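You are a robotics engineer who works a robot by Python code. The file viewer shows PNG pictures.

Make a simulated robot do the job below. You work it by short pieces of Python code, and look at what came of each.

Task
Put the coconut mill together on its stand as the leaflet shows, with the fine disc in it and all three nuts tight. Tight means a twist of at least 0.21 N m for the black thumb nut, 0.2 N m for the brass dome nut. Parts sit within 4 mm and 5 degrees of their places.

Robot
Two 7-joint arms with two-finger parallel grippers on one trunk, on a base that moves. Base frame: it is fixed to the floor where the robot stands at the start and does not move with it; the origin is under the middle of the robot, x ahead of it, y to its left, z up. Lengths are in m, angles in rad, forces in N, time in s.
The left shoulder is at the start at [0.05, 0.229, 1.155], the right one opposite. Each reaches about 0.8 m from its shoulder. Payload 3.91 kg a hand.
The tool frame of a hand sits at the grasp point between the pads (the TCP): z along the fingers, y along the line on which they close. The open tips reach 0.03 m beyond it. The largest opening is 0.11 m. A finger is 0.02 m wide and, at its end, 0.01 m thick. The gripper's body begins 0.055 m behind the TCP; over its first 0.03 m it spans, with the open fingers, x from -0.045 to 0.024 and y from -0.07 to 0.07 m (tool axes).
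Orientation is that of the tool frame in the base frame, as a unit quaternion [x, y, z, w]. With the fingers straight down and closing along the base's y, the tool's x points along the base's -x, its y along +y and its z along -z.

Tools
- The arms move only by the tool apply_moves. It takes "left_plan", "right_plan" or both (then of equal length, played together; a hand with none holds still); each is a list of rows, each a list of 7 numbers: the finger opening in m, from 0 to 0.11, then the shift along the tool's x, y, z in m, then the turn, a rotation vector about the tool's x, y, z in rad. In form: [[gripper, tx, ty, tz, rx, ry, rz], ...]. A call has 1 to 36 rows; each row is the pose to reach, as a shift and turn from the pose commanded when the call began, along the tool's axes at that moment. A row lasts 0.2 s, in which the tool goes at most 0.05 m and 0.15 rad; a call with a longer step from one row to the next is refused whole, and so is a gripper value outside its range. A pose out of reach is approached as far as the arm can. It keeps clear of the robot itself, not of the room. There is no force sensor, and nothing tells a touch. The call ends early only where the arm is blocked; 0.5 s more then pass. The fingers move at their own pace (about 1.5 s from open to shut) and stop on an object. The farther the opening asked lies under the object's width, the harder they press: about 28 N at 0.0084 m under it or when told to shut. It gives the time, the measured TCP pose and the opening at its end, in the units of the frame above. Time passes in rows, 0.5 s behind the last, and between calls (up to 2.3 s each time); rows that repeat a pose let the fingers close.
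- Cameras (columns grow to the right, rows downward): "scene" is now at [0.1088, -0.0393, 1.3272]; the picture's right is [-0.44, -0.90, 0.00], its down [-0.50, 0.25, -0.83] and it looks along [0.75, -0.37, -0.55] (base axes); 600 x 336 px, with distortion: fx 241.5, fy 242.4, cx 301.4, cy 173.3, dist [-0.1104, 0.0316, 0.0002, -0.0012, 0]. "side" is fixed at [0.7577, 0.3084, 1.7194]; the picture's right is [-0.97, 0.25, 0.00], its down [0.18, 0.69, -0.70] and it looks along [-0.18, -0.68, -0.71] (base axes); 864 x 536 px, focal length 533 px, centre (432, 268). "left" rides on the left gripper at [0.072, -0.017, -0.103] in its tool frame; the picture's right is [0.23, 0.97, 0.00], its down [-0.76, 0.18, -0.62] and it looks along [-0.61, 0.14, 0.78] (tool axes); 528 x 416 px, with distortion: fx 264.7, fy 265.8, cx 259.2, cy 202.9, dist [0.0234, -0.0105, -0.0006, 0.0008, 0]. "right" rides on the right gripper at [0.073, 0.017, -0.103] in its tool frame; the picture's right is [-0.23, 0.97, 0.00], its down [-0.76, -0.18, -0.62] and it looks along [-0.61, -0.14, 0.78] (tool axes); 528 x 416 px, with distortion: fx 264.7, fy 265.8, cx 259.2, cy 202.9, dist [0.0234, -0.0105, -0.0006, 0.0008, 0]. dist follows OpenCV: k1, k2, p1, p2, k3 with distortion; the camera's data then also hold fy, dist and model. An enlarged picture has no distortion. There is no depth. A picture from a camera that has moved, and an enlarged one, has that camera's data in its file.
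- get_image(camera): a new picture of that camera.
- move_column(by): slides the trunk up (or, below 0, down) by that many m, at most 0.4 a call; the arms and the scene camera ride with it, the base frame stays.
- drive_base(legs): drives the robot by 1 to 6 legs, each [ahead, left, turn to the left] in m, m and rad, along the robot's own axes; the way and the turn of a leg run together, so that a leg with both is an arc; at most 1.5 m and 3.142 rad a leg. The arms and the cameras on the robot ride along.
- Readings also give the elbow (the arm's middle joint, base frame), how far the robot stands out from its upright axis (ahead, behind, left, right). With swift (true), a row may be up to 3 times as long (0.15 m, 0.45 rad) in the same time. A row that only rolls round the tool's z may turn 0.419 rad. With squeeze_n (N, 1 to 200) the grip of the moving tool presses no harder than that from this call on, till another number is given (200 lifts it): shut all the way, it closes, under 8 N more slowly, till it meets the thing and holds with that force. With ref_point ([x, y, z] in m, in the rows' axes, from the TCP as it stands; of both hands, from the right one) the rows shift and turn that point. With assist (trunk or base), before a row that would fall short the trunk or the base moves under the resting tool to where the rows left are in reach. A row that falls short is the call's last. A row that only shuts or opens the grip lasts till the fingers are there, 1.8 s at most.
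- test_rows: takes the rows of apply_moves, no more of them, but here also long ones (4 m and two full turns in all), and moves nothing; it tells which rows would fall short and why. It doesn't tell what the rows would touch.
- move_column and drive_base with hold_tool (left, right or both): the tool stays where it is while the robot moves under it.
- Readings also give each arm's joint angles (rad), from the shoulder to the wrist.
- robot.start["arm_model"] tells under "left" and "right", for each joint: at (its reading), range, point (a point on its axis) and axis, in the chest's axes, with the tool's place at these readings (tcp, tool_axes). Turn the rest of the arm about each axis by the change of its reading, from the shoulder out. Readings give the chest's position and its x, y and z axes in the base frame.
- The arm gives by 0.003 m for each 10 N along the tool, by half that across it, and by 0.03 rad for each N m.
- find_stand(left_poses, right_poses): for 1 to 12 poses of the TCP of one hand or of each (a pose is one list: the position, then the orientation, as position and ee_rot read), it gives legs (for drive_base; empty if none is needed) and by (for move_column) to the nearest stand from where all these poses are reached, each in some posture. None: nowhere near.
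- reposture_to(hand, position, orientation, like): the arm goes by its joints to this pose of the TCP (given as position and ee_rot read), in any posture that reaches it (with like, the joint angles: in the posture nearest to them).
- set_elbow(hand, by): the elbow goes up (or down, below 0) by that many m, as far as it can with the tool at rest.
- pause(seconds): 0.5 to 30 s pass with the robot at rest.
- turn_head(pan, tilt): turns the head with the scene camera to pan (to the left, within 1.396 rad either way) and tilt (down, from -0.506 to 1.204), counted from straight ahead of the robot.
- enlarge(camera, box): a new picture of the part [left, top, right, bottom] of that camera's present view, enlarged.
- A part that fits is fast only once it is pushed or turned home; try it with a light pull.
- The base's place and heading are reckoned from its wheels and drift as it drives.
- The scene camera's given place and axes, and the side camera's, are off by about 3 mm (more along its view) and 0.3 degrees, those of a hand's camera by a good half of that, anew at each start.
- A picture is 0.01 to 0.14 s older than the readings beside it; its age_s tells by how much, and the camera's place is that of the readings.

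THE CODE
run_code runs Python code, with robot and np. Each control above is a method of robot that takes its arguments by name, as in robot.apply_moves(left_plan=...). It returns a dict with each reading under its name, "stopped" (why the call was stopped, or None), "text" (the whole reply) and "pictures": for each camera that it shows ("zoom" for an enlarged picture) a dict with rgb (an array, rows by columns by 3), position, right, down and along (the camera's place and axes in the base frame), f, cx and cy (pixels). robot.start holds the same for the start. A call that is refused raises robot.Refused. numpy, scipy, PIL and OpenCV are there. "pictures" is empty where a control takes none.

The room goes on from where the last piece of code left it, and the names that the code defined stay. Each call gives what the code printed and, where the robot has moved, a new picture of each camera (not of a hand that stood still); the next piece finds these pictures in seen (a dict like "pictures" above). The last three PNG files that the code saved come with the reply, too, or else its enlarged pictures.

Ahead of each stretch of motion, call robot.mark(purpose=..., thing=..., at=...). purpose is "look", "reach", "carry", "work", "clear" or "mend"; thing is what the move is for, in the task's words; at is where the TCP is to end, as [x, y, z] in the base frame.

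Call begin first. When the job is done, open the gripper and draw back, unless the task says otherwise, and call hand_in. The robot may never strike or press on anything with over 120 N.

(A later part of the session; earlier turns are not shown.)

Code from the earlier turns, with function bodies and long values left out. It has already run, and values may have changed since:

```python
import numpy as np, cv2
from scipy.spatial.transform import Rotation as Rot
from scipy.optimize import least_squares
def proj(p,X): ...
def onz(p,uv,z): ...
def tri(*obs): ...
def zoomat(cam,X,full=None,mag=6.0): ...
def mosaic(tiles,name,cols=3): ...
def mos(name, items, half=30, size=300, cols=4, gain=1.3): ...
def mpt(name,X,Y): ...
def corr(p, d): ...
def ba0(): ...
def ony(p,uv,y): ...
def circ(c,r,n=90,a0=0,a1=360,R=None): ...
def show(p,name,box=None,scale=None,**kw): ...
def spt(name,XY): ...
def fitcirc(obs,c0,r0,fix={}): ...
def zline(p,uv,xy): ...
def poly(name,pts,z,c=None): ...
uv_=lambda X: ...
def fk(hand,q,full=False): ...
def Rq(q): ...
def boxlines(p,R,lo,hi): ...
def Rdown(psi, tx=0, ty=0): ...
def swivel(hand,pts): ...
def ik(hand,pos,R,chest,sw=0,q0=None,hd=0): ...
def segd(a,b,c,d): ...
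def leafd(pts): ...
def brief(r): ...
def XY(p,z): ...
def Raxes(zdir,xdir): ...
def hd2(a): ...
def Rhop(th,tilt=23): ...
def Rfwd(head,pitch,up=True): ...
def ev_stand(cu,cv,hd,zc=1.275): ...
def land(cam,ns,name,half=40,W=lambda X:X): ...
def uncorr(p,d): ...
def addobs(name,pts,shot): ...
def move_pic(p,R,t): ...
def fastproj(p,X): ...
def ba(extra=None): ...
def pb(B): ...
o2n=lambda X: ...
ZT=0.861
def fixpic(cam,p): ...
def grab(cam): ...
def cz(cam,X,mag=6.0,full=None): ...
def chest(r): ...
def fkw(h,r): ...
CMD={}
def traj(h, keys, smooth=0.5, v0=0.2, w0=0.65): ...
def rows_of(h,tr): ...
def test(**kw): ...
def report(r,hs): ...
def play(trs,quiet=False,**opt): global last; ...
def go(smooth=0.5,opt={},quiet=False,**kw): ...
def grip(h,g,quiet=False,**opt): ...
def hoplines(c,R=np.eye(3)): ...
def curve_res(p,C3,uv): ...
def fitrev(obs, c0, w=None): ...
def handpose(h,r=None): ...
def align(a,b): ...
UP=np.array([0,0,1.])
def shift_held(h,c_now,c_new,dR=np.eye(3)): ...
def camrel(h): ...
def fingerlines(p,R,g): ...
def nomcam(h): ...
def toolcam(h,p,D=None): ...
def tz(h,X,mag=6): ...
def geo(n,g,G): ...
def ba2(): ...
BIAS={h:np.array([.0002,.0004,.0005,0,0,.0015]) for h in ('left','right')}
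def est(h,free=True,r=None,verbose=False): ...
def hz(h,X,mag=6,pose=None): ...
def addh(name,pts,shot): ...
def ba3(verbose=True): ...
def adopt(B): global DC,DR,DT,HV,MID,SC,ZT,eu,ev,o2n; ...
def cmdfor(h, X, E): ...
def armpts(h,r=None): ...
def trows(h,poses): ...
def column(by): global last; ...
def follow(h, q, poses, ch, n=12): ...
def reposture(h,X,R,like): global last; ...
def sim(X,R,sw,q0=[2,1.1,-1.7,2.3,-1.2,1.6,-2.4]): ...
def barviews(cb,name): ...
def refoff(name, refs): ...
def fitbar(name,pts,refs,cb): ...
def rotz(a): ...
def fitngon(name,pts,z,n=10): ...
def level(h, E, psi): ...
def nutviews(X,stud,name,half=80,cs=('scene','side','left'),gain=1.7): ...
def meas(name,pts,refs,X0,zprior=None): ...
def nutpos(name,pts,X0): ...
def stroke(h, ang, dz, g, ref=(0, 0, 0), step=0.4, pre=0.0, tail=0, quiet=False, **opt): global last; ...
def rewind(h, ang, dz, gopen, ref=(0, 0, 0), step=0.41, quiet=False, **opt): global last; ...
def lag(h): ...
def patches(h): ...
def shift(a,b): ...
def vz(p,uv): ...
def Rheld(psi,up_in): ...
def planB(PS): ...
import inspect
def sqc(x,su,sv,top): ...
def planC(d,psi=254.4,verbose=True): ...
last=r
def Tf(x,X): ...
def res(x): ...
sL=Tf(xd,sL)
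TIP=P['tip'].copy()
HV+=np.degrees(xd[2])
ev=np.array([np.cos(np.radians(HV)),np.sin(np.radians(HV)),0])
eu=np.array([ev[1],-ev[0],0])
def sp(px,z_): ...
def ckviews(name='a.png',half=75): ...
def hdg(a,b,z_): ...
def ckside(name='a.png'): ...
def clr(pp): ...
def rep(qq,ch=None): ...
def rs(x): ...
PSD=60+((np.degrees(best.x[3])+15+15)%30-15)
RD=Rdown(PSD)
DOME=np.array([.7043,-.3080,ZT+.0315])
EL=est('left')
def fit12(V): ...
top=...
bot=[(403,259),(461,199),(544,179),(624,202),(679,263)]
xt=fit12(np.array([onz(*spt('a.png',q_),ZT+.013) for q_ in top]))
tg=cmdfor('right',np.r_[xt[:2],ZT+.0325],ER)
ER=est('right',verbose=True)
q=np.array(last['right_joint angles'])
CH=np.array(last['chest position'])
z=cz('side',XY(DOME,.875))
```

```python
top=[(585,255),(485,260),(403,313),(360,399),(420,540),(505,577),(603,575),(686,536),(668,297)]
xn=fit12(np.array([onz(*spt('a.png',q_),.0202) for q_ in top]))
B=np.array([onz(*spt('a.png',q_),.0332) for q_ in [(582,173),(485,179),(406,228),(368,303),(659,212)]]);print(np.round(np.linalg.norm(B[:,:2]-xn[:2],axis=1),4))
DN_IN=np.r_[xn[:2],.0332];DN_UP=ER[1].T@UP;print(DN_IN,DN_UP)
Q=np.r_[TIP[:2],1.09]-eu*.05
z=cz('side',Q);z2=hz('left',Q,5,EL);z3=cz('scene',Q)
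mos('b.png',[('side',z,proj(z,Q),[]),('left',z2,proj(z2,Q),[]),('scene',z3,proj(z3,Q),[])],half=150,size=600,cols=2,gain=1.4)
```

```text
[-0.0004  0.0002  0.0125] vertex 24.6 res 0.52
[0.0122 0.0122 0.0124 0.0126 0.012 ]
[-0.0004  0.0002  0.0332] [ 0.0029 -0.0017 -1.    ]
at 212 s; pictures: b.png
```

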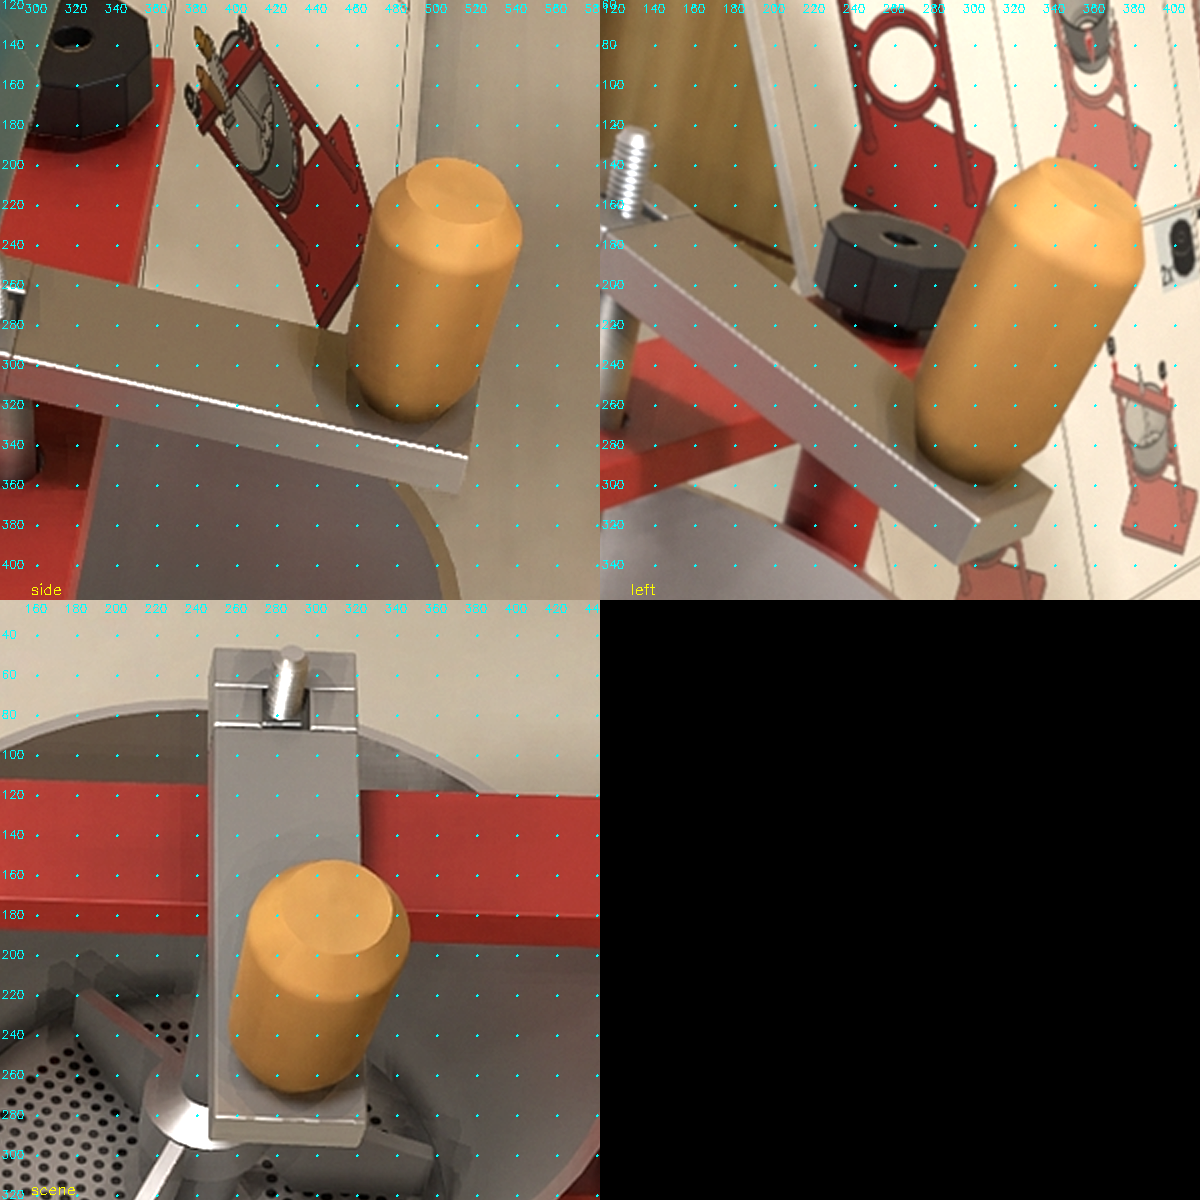

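```python
# crank frame: origin hole centre on top face, x toward knob, y left of that, z up
obs=[((456,191),[.0655,0,None]),((468,457),[.0777,-.0119,0]),((458,494),[.0777,-.0119,-.008]),((480,376),[.0777,.0119,0]),((22,358),[.004,-.0119,0]),((35,261),[.004,.0119,0]),
((1079,187),[.0655,0,None]),((979,521),[.0777,-.0119,0]),((959,564),[.0777,-.0119,-.008]),((1054,490),[.0777,.0119,0]),((607,229),[.004,-.0119,0]),
((337,906),[.0655,0,None]),((214,1118),[.0777,-.0119,0]),((367,1123),[.0777,.0119,0]),((213,648),[-.0119,-.0119,0]),((356,654),[-.0119,.0119,0]),((213,727),[.004,-.0119,0]),((357,732),[.004,.0119,0])]
O=[(mpt('b.png',*q_),m) for q_,m in obs]
def Rck(x): return Rot.from_euler('ZYX',x[3:6],degrees=True).as_matrix()
def res(x):
    r=[]
    for (l,p,uv),m in O:
        m=np.array([m[0]+(x[7] if m[2] is None else 0),m[1],x[6] if m[2] is None else m[2]]);X=x[:3]+Rck(x)@m
        o={'scene':x[8:10],'side':x[10:12],'left':x[12:14]}[l]
        r.append(((proj(p,X)-uv)*np.linalg.norm(X-p['position'])/p['f']+o)/.0002)
    return np.r_[np.concatenate(r),x[8:12]/.0003,x[12:14]/.001]
s=least_squares(res,np.r_[TIP[:2],1.085,160.8,12,0,.042,0,np.zeros(6)],x_scale=np.r_[[1e-3]*3,1,1,1,[1e-3]*8]);print(np.round(s.x,4),np.round(s.fun,1))
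CKX=s.x.copy()
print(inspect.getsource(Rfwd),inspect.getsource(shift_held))
```

```text
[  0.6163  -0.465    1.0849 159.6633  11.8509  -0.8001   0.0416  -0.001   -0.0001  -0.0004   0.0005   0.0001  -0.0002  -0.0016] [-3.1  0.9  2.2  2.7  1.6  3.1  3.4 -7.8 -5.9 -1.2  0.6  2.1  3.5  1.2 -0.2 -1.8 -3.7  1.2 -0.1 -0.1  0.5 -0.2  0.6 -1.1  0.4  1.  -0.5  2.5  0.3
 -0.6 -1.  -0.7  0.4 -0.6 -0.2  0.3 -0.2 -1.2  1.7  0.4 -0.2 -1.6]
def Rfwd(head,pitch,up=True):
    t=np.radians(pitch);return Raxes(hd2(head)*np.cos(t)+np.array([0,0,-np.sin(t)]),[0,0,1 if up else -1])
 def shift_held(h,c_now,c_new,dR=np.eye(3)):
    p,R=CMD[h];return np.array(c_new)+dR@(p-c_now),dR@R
at 212 s; pictures: none, as the robot has not moved
```

```python
del O[3]
s=least_squares(res,s.x,x_scale=np.r_[[1e-3]*3,1,1,1,[1e-3]*8]);print(np.round(s.x,4),np.round(s.fun,1));CKX=s.x.copy()
Rnow=Rck(CKX);Hnow=CKX[:3].copy()
Rlev=Rot.from_euler('z',HV+90.2,degrees=True).as_matrix();Hlev=np.r_[TIP[:2],1.0843]
KN_IN=np.array([.0655+CKX[7],0,.0225])
RLlev=Rfwd(-80,0);PLlev=Hlev+Rlev@KN_IN-RLlev[:,2]*.019
dRk=Rnow@Rlev.T;RLnow=dRk@RLlev;PLnow=Hnow+dRk@(PLlev-Hlev)
print(PLlev,PLnow)
bL=BIAS['left'][:3]
PSW=236
RW=Rheld(PSW,DN_UP);tgW=np.r_[TIP[:2],TIP[2]+.012]-RW@DN_IN-BIAS['right'][:3]
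p0=CMD['right'][0]
kr=[dict(p=p0+[0,0,.03],v=.1),dict(p=XY(p0,1.06),v=.2),dict(p=XY(p0,1.16),R=Rdown(PSD+20),v=.2,w=.7),dict(p=XY(tgW,1.17),R=Rdown(200),v=.2,w=.7),dict(p=tgW,R=RW,v=.1,w=.7)]
pre=PLnow-RLnow[:,2]*.04-bL
kl=[dict(t=3.2),dict(p=pre-RLnow[:,2]*.07,R=RLnow,g=.046,v=.12),dict(p=pre,v=.07)]
print(len(traj('right',kr)),len(traj('left',kl)))
test(right=kr,left=kl)
for x in follow('right',q,[(k['p'],k.get('R',RD)) for k in kr],CH): rep(x)
ql=np.array(last['left_joint angles'])
for x in follow('left',ql,[(pre,RLnow),(PLnow,RLnow),(PLlev,RLlev)],CH):
    p_,R_,pp=fk('left',x,True);print(np.round(x,2),np.round(p_+CH,3),np.round(pp[[3,5]]+CH,3))
```

```text
[  0.6161  -0.4648   1.0852 159.7104  11.6006  -0.2925   0.0415  -0.0008  -0.      -0.0002   0.0004   0.0001  -0.0006  -0.0011] [-2.4  0.1  3.1  0.5  2.7  0.8 -5.4 -2.   1.2  0.4  2.9  1.4  0.1 -1.9 -3.1  1.1  0.6 -1.3 -0.4  1.  -0.8 -1.2  0.9  0.9  0.4  1.8  0.1 -0.  -0.9
 -0.9  0.4 -0.2  0.1  0.  -0.1 -0.8  1.2  0.3 -0.6 -1.1]
[ 0.5538 -0.424   1.1068] [ 0.5493 -0.4227  1.0924]
29 31
31 rows: every row is in reach
[ 0.706 -0.307  0.924] [ 1.62  0.15 -2.19  1.31 -1.33  1.   -0.05] elb [ 0.565 -0.521  1.272] sw 31 clr [np.float64(0.083), np.float64(0.116), np.float64(0.124), np.float64(0.088)] leaf 0.213
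[ 0.706 -0.307  1.06 ] [ 1.88  0.23 -2.08  1.44 -1.19  1.2  -0.05] elb [ 0.551 -0.545  1.35 ] sw 30 clr [np.float64(0.159), np.float64(0.209), np.float64(0.21), np.float64(0.161)] leaf 0.265
[ 0.706 -0.307  1.16 ] [ 2.01  0.26 -1.94  1.4  -1.11  1.41 -0.44] elb [ 0.535 -0.552  1.389] sw 26 clr [np.float64(0.249), np.float64(0.273), np.float64(0.273), np.float64(0.251)] leaf 0.305
[ 0.618 -0.465  1.17 ] [ 2.01  0.88 -1.8   1.96 -1.27  1.57 -2.44] elb [ 0.452 -0.716  1.353] sw 9 clr [np.float64(0.245), np.float64(0.215), np.float64(0.213), np.float64(0.263)] leaf 0.269
[ 0.617 -0.465  1.141] [ 1.39  0.84 -1.13  1.98 -1.57  1.9  -3.  ] elb [ 0.473 -0.71   1.235] sw -16 clr [np.float64(0.216), np.float64(0.186), np.float64(0.185), np.float64(0.235)] leaf 0.196
[ 0.71  0.49 -1.36  2.   -0.43  0.02 -2.09] [ 0.543 -0.384  1.088] [[ 0.445  0.096  1.056]
 [ 0.512 -0.197  1.069]]
[ 0.77  0.36 -1.39  1.91 -0.42 -0.03 -2.08] [ 0.549 -0.423  1.092] [[ 0.465  0.059  1.056]
 [ 0.519 -0.236  1.074]]
[ 0.96  0.37 -1.51  1.97 -0.22 -0.17 -1.94] [ 0.554 -0.424  1.107] [[ 0.5    0.063  1.099]
 [ 0.521 -0.237  1.107]]
at 212 s; pictures: scene, side
```

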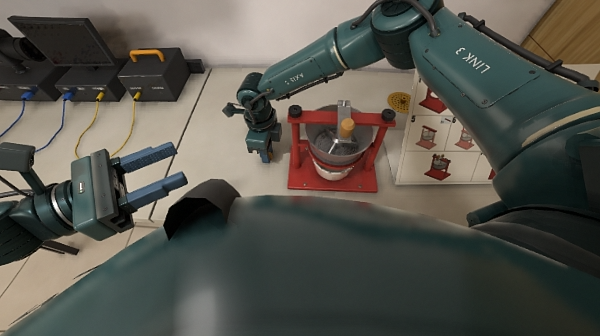

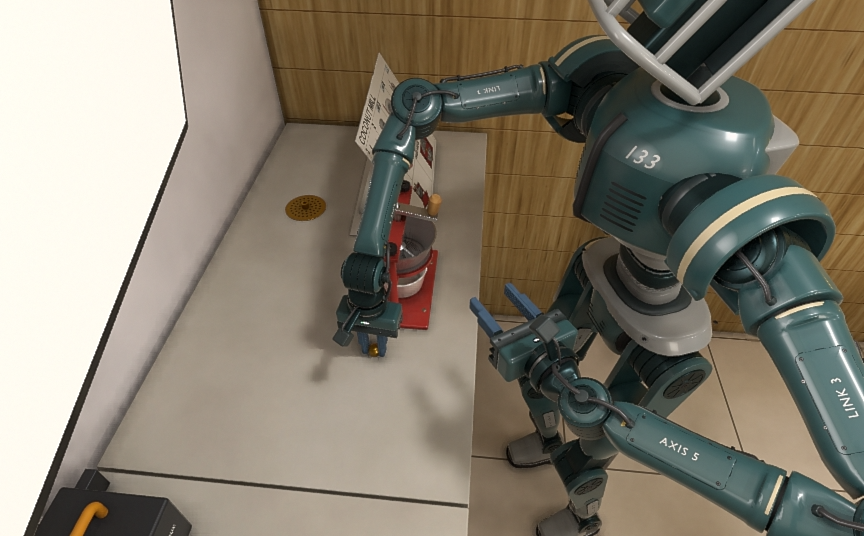

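```python
PSW=223
RW=Rheld(PSW,DN_UP);tgW=np.r_[TIP[:2],TIP[2]+.026]-RW@DN_IN-BIAS['right'][:3]
kr=[dict(p=p0+[0,0,.03],v=.1),dict(p=XY(p0,1.06),v=.2),dict(p=XY(p0,1.16),R=Rdown(PSD+20),v=.2,w=.7),dict(p=XY(tgW,1.175),R=Rdown(195),v=.2,w=.7),dict(p=tgW,R=RW,v=.1,w=.7)]
pre=PLnow-RLnow[:,2]*.035-bL
kl=[dict(t=2.7),dict(p=pre-RLnow[:,2]*.07,R=RLnow,g=.046,v=.13),dict(p=pre,v=.07)]
robot.mark(purpose='carry',thing='brass dome nut',at=[round(float(tgW[0]),4),round(float(tgW[1]),4),1.122])
go(right=kr,left=kl)
ER=est('right',verbose=True);EL=est('left',verbose=True)
Kc=Hnow+Rnow@KN_IN;Kt=Hnow+Rnow@[KN_IN[0],0,CKX[6]]
z=hz('left',Kc,2.2,EL);show(z,'a.png',pts=proj(z,[Kt,Hnow+Rnow@[.0777,-.0119,0],TIP]),gain=1.3)
z=cz('side',Kc,4);show(z,'b.png',gain=1.4)
```

```text
right t 217.9 pos [ 0.6166 -0.4635  1.1541] read-cmd mm [-1.3  1.7 -0.6] fk-cmd [-0.2  0.4  0.3] rot mrad [-0.5 -2.4 -1.4] fkrot [-1.7 -1.4 -1.2] 
   grip 0.0226 q [ 1.946  0.887 -1.78   1.974 -1.325  1.562 -2.826] elbow [ 0.4541 -0.7152  1.3425] chest [ 0.2054 -0.261   1.2707]
left t 217.9 pos [ 0.5447 -0.388   1.0872] read-cmd mm [ 1.3  0.8 -0.9] fk-cmd [1.6 0.6 1.1] rot mrad [2.2 0.4 0.4] fkrot [ 1.9 -1.7  0. ] 
   grip 0.0458 q [ 0.721  0.466 -1.361  1.976 -0.457  0.024 -2.061] elbow [0.442  0.0914 1.0579] chest [ 0.2054 -0.261   1.2707]
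[[-1.3  1.7 -0.6 -0.5 -2.4 -1.4]
 [-0.2  0.4  0.3 -1.7 -1.4 -1.2]
 [-0.6  0.5  2.2 -1.5 -2.6 -0.3]]
[[ 1.3  0.8 -0.9  2.2  0.4  0.4]
 [ 1.6  0.6  1.1  1.9 -1.7  0. ]
 [ 3.2  0.5 -1.9  3.1 -3.8 -0.3]]
at 218 s; pictures: scene, right, left, side, a.png, b.png
```

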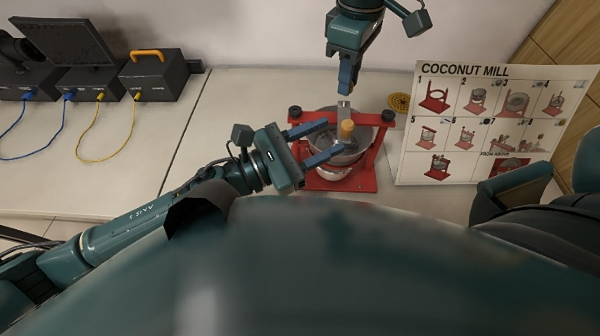

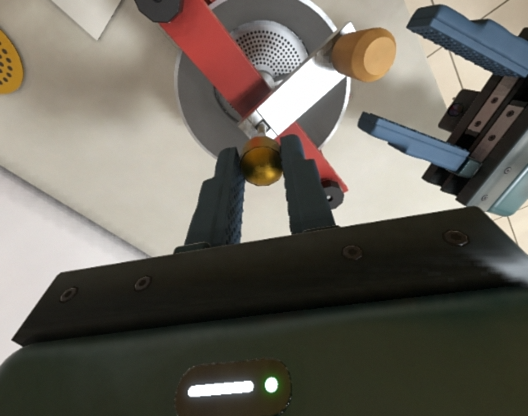

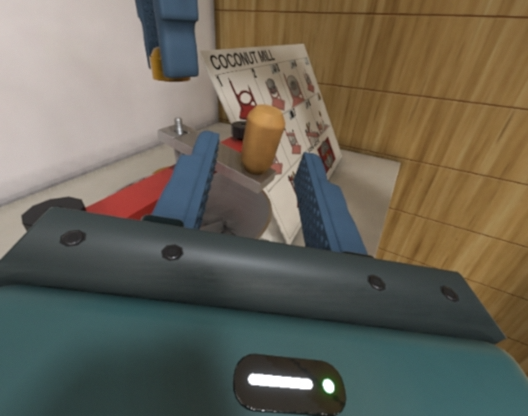

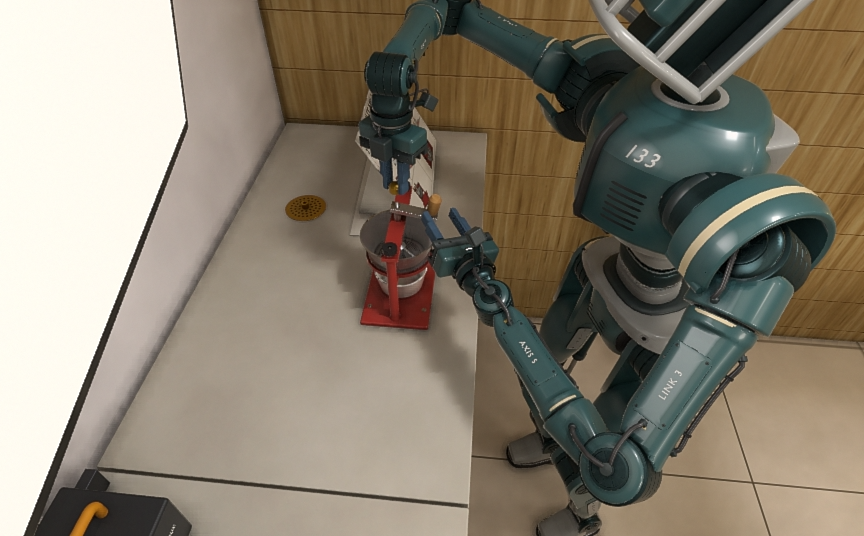

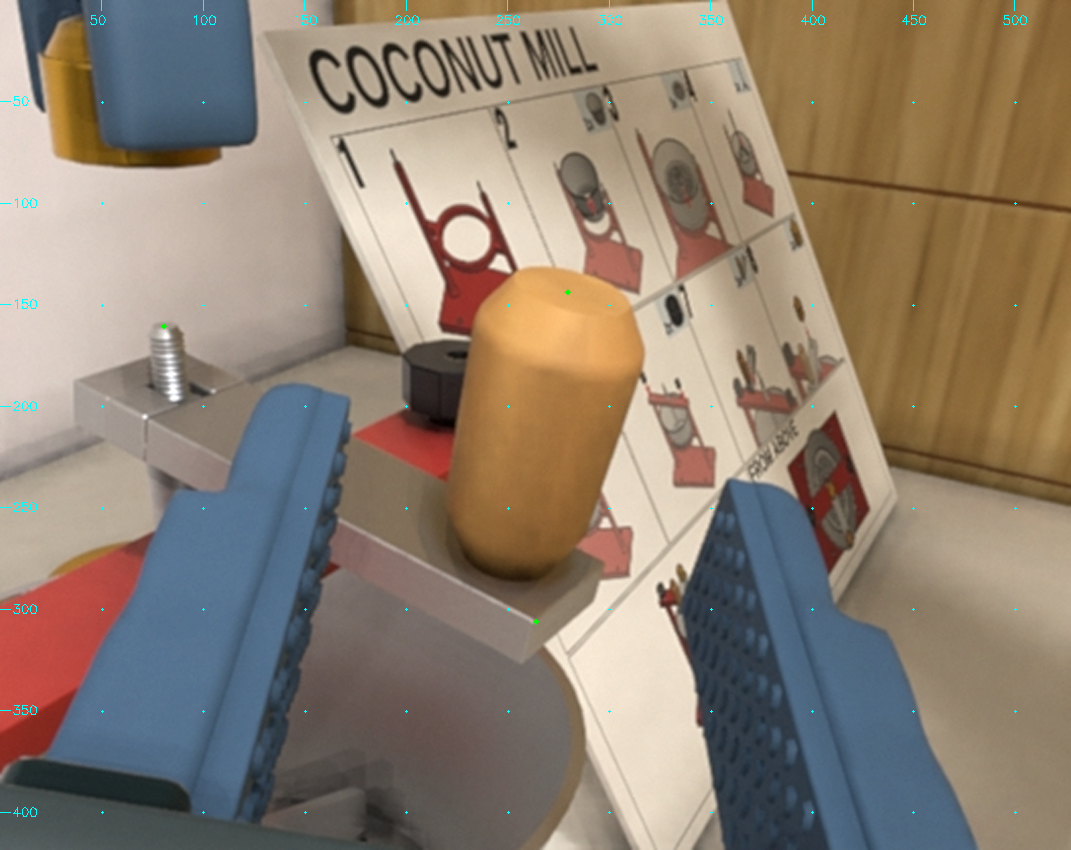

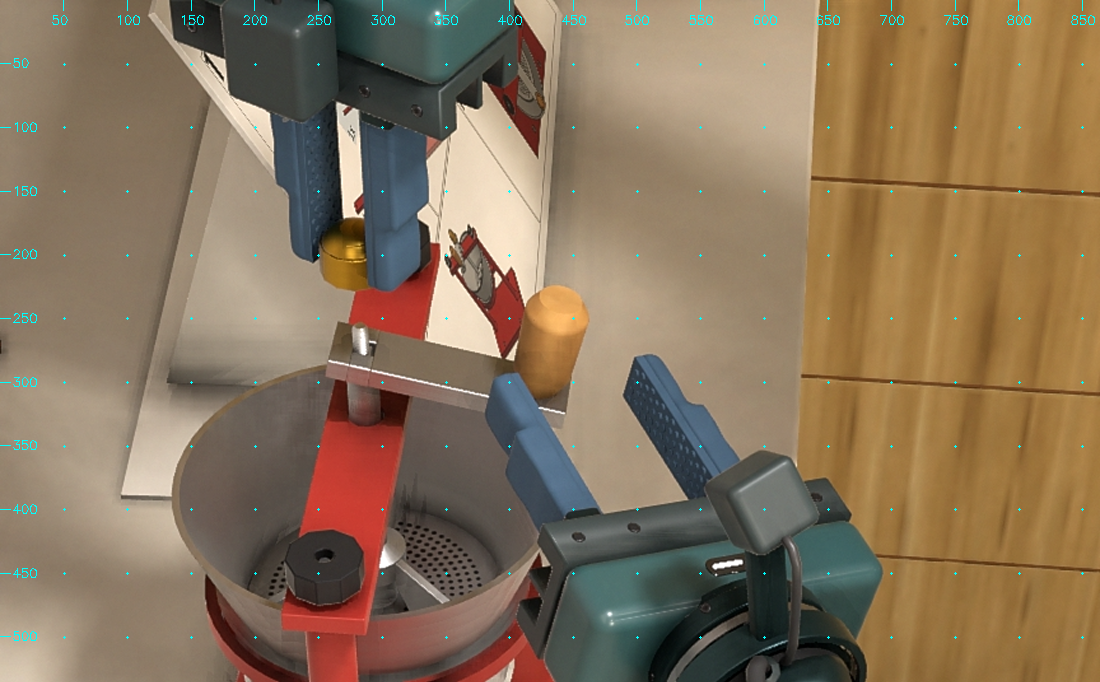

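```python
robot.mark(purpose='reach',thing='crank',at=[round(float(x),4) for x in PLnow])
go(left=[dict(p=cmdfor('left',PLnow,EL),v=.06)],quiet=True)
grip('left',0.)
EL=est('left',False,verbose=True)
def ck3(name='b.png',X=None):
    Q=np.r_[TIP[:2],1.095]-eu*.035
    z=cz('side',Q);z2=hz('right',Q,2.5,ER);z3=cz('scene',Q,5);z4=hz('left',Q,2,EL)
    mos(name,[('side',z,proj(z,Q),[]),('right',z2,proj(z2,Q),[]),('scene',z3,proj(z3,Q),[]),('left',z4,proj(z4,Q),[])],half=165,size=600,cols=2,gain=1.3)
ck3()
```

```text
left t 220.3 pos [ 0.5483 -0.423   1.0929] read-cmd mm [0.5 0.3 0.4] fk-cmd [1.7 1.1 0.7] rot mrad [ 2.6 -3.6  0.6] fkrot [ 3.8 -1.1  0.6] 
   grip 0.0227 q [ 0.768  0.358 -1.395  1.902 -0.457 -0.023 -2.046] elbow [0.4628 0.0622 1.0596] chest [ 0.2053 -0.2608  1.2707]
[[ 0.5  0.3  0.4  2.6 -3.6  0.6]
 [ 1.7  1.1  0.7  3.8 -1.1  0.6]
 [ 1.5  2.  -0.5  2.4 -5.4  1.2]]
at 220 s; pictures: scene, left, side, b.png
```

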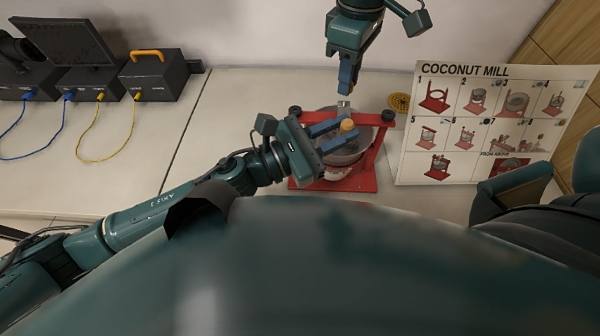

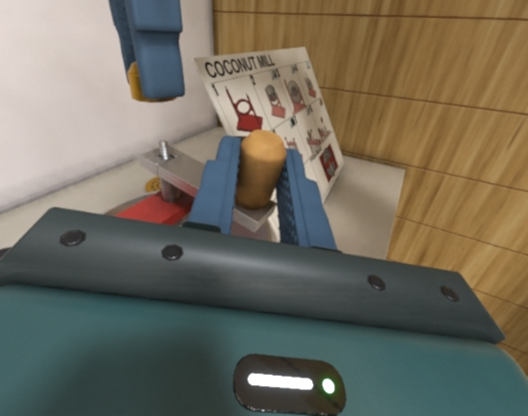

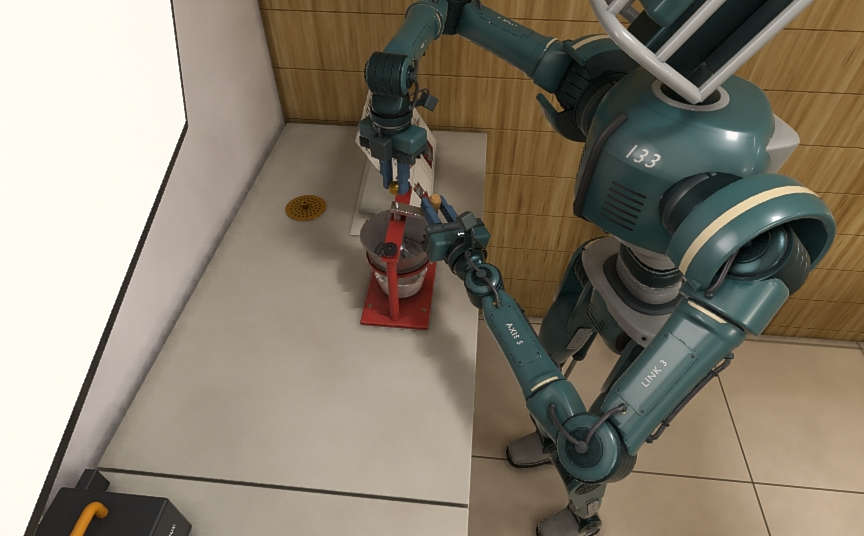

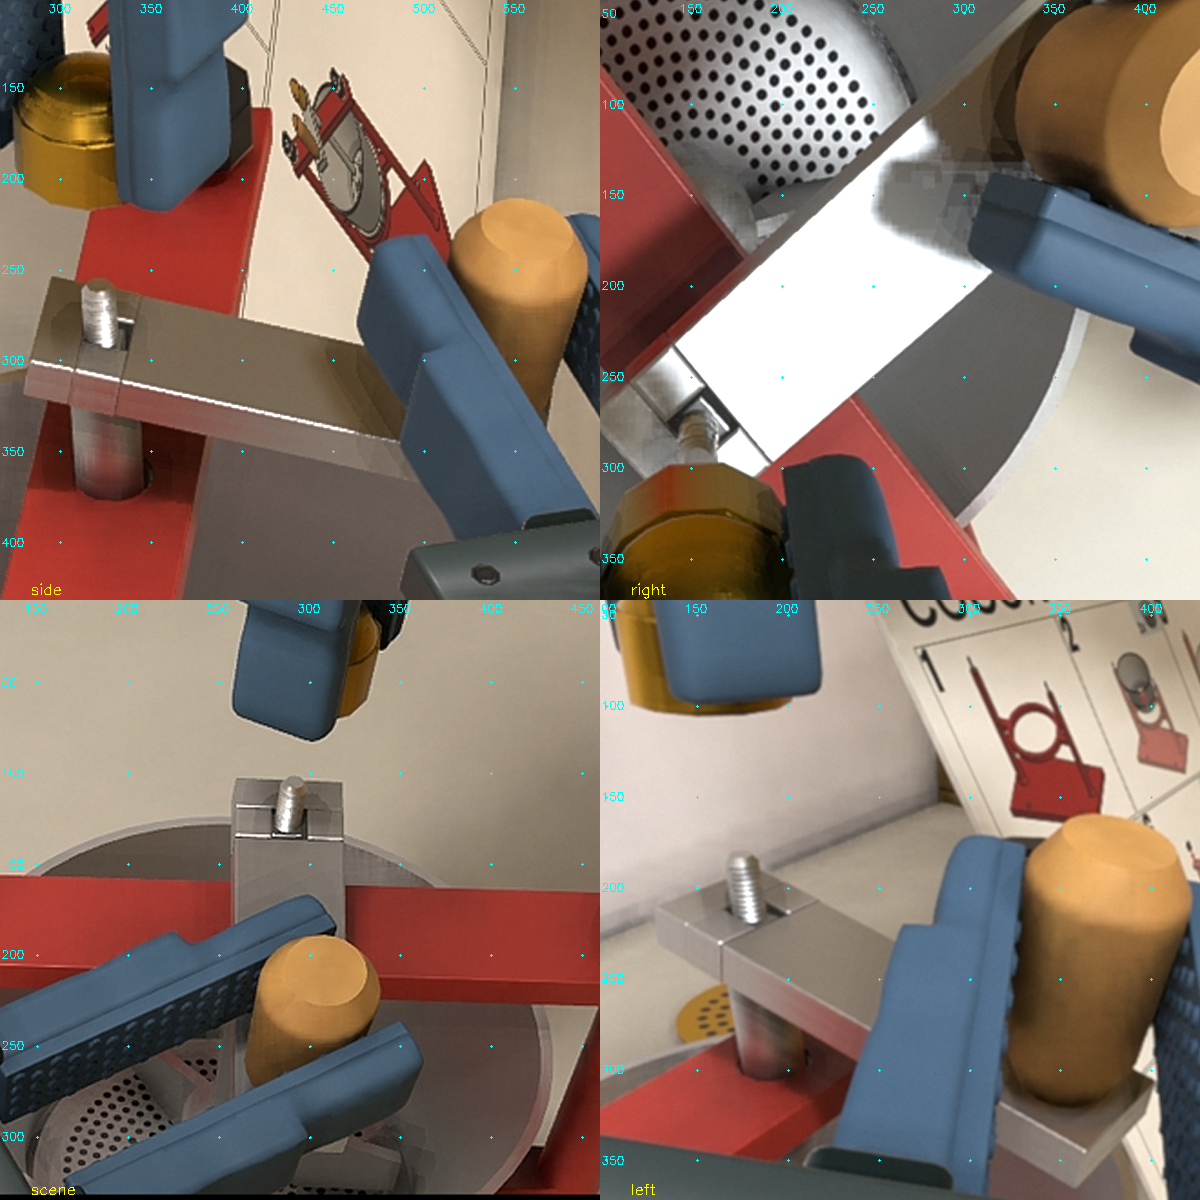

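```python
rv=Rot.from_matrix(dRk.T).as_rotvec();keys=[]
for f in (.5,1.):
    p_,R_=shift_held('left',Hnow,Hnow+(Hlev-Hnow)*f,Rot.from_rotvec(rv*f).as_matrix());keys.append(dict(p=p_,R=R_,w=.22))
robot.mark(purpose='work',thing='crank',at=[round(float(x),4) for x in keys[-1]['p']])
go(left=keys)
EL=est('left',False,verbose=True);ER=est('right',verbose=True)
ck3()
```

```text
left t 222.3 pos [ 0.5539 -0.4243  1.1075] read-cmd mm [1.5 0.3 0.4] fk-cmd [1.5 1.6 0.1] rot mrad [-0.9 -1.1 -1.4] fkrot [-1.  -0.3 -1.5] 
   grip 0.0225 q [ 0.956  0.372 -1.508  1.957 -0.237 -0.157 -1.93 ] elbow [0.4977 0.0635 1.1028] chest [ 0.2057 -0.2606  1.271 ]
[[ 1.5  0.3  0.4 -0.9 -1.1 -1.4]
 [ 1.5  1.6  0.1 -1.  -0.3 -1.5]
 [ 2.   0.8 -1.2  0.  -1.8 -2.4]]
[[-1.4  1.8 -0.1 -0.5 -2.4 -1.4]
 [ 0.3  1.1  0.8 -0.1 -2.7 -3.2]
 [-0.7  0.6  2.7 -1.7 -2.9 -1.7]]
at 222 s; pictures: scene, left, side, b.png
```

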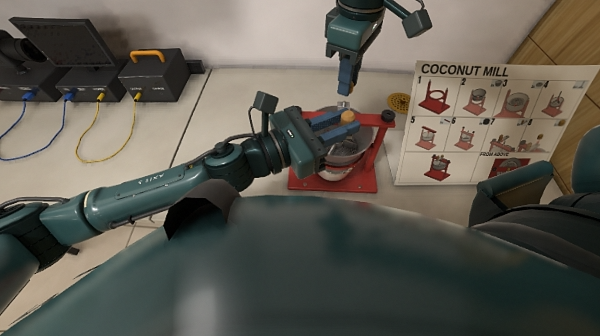

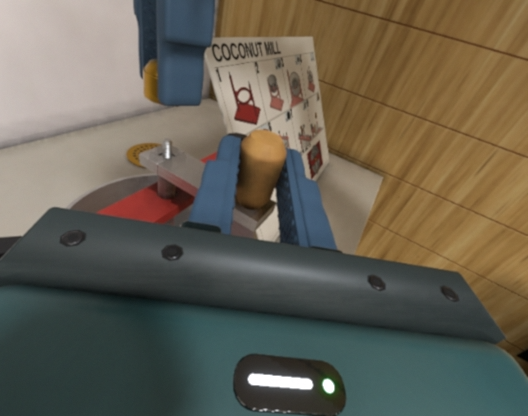

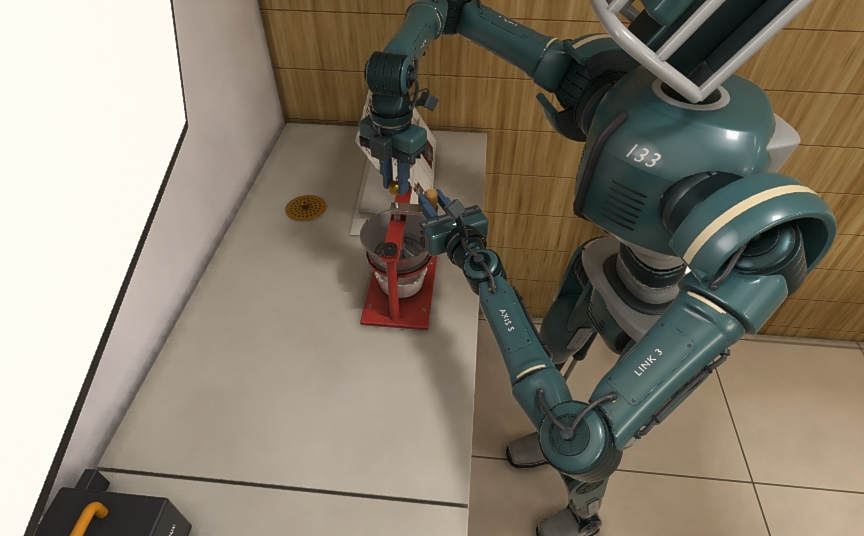

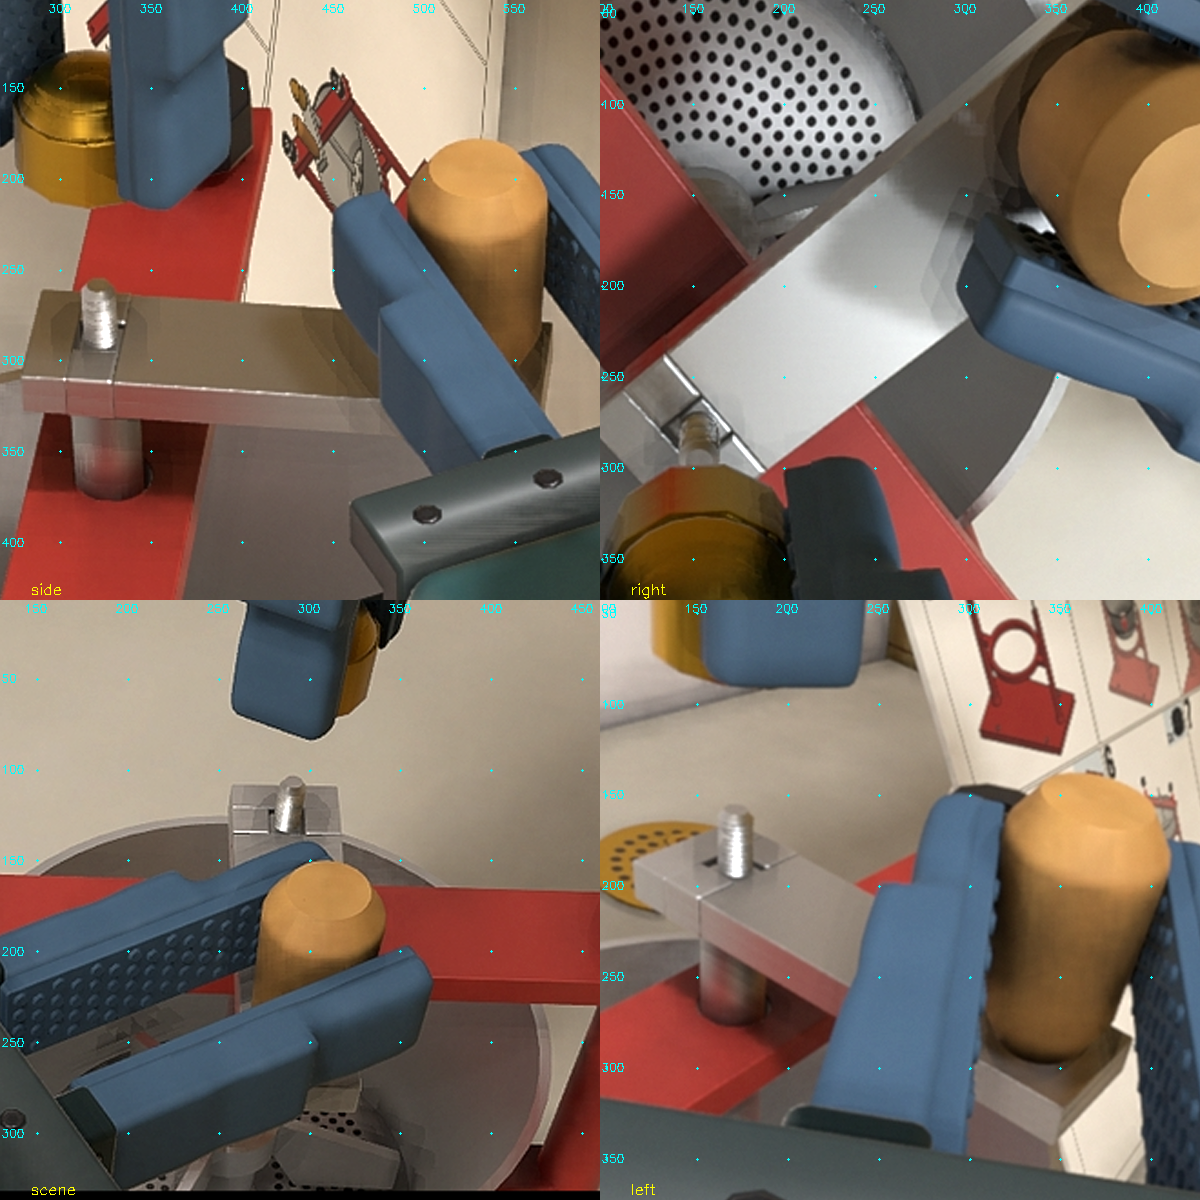

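```python
Xh,e=tri(mpt('b.png',96,334)[1:],mpt('b.png',287,820)[1:]);Xk,e2=tri(mpt('b.png',477,171)[1:],mpt('b.png',332,891)[1:]);print(Xh,Xk,Xk-Xh,e,e2)
def dnpts(E=None,dX=np.zeros(3)):
    E=E or ER;a=xn[3]+np.arange(12)*np.pi/6;c=np.c_[np.cos(a),np.sin(a),0*a]*.0124
    return np.vstack([DN_IN+c,DN_IN+c-[0,0,.013]])@E[1].T+E[0]+dX
def dnviews(name='a.png',half=85,dX=np.zeros(3)):
    Xn=ER[0]+ER[1]@DN_IN;Q=(Xn+TIP)/2+[0,0,.003];it=[]
    for c_ in('side','scene','left','right'):
        z=cz(c_,Q) if c_ in('side','scene') else hz(c_,Q,2.2 if c_=='left' else 2.5,EL if c_=='left' else ER)
        it.append((c_+'|tip',z,proj(z,Q),proj(z,list(dnpts(dX=dX))+[TIP,XY(TIP,1.0843)])))
    mos(name,it,half=half,size=640,cols=2,gain=1.5);print('nut bottom',Xn,'off',Xn-TIP)
dnviews(half=95)
```

```text
[ 0.6187 -0.4655  1.0846] [ 0.5568 -0.4421  1.1257] [-0.0618  0.0234  0.0411] [0.05, 0.05] [0.54, 0.54]
nut bottom [ 0.6176 -0.4641  1.1223] off [-0.0003  0.0008  0.0266]
at 222 s; pictures: a.png
```

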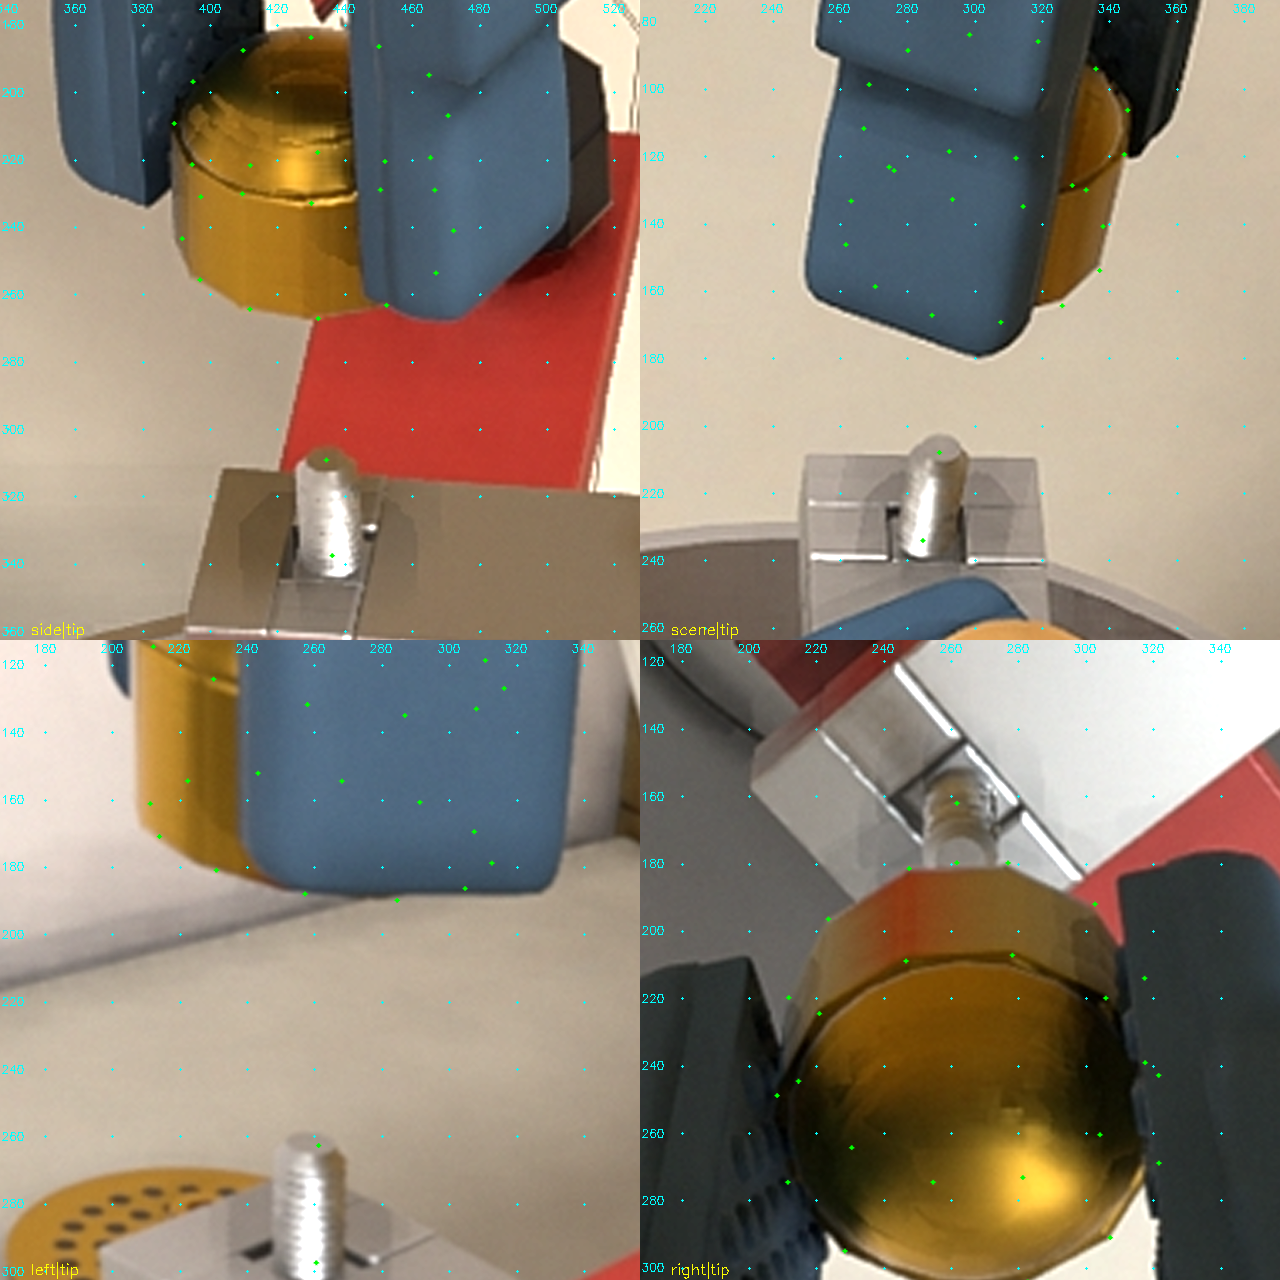

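```python
robot.mark(purpose='carry',thing='brass dome nut',at=[0.618,-0.466,1.122])
go(right=[dict(p=CMD['right'][0]+[.0001,-.0009,-.025],v=.05)])
ER=est('right',verbose=True);EL=est('left',False)
dnviews(half=80)
```

```text
right t 223.6 pos [ 0.6176 -0.4651  1.1291] read-cmd mm [-0.4  1.  -0.6] fk-cmd [-0.1  1.2  0.6] rot mrad [-0.5 -2.4 -1.4] fkrot [-1.9 -2.9 -0.8] 
   grip 0.0226 q [ 1.897  0.894 -1.801  1.993 -1.379  1.517 -2.817] elbow [ 0.454  -0.7209  1.334 ] chest [ 0.2057 -0.2607  1.2709]
[[-0.4  1.  -0.6 -0.5 -2.4 -1.4]
 [-0.1  1.2  0.6 -1.9 -2.9 -0.8]
 [-2.7  0.5  1.8 -2.3 -2.3 -0. ]]
nut bottom [ 0.6174 -0.4652  1.097 ] off [-0.0006 -0.0003  0.0013]
at 224 s; pictures: scene, right, left, side, a.png
```

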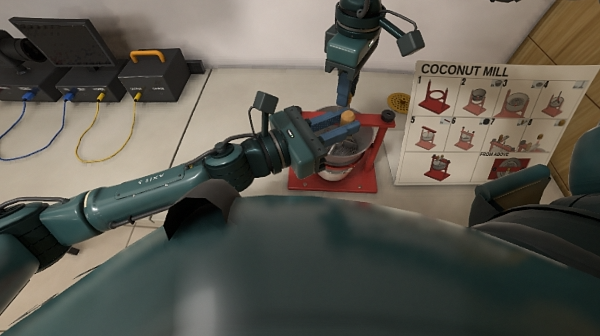

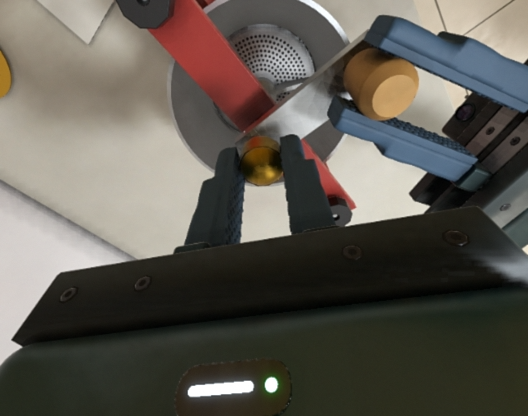

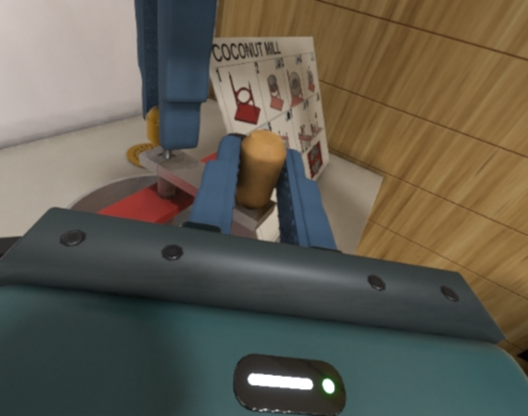

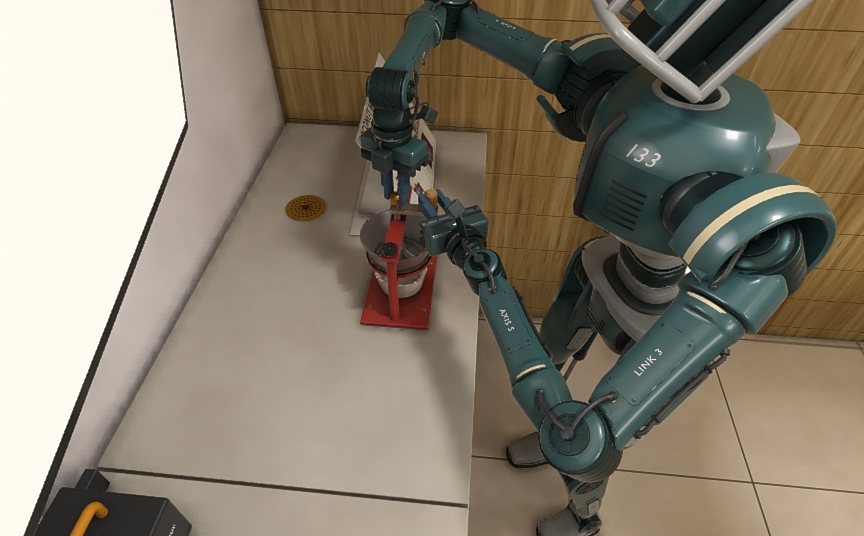

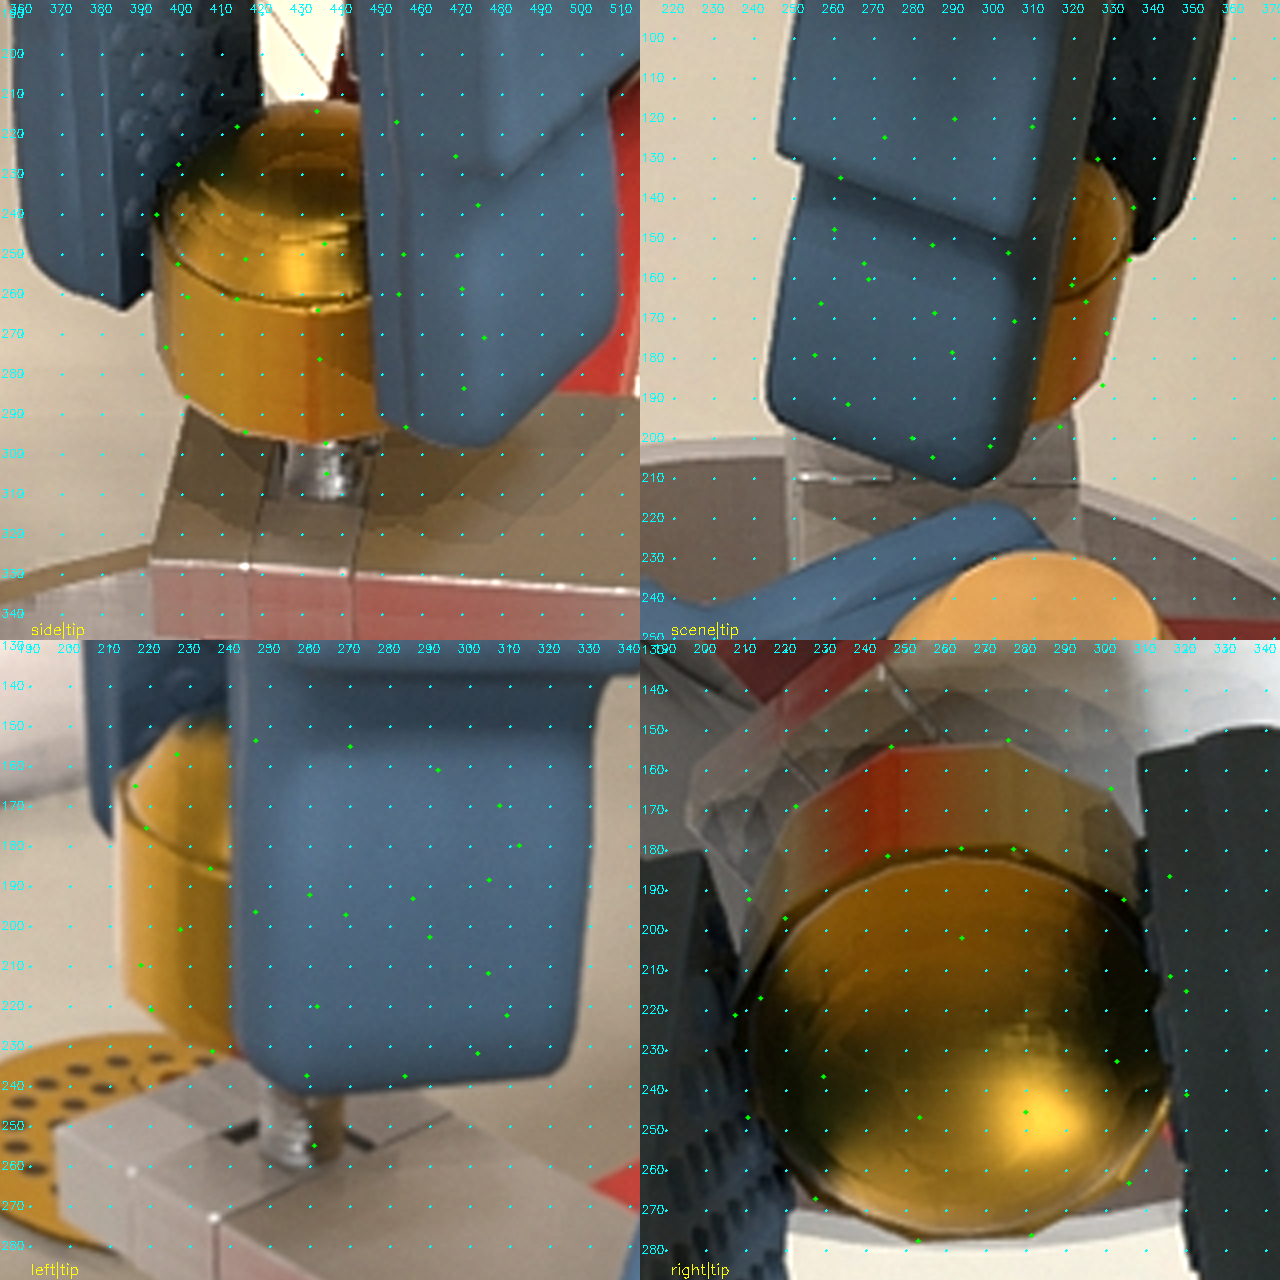

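```python
go(right=[dict(p=CMD['right'][0]+[.0001,.0001,-.0085],v=.016)],smooth=.3)
ER=est('right',False,verbose=True)
dnviews(half=80)
print(CMD['right'][0][2]+.0002-DN_IN[2])
```

```text
right t 224.7 pos [ 0.617  -0.4652  1.1222] read-cmd mm [-1.1  0.8  1. ] fk-cmd [0.3 1.2 1.1] rot mrad [-3.1 -1.3 -1.4] fkrot [ 0.3 -2.7 -2. ] 
   grip 0.0226 q [ 1.881  0.895 -1.808  1.995 -1.395  1.501 -2.815] elbow [ 0.4581 -0.7221  1.331 ] chest [ 0.2057 -0.2606  1.2709]
[[-1.1  0.8  1.  -3.1 -1.3 -1.4]
 [ 0.3  1.2  1.1  0.3 -2.7 -2. ]
 [-2.   0.2  2.6 -0.7 -1.2 -2.5]]
nut bottom [ 0.6173 -0.465   1.0895] off [-0.0007 -0.0001 -0.0062]
1.0882013200345155
at 225 s; pictures: scene, right, left, side, a.png
```

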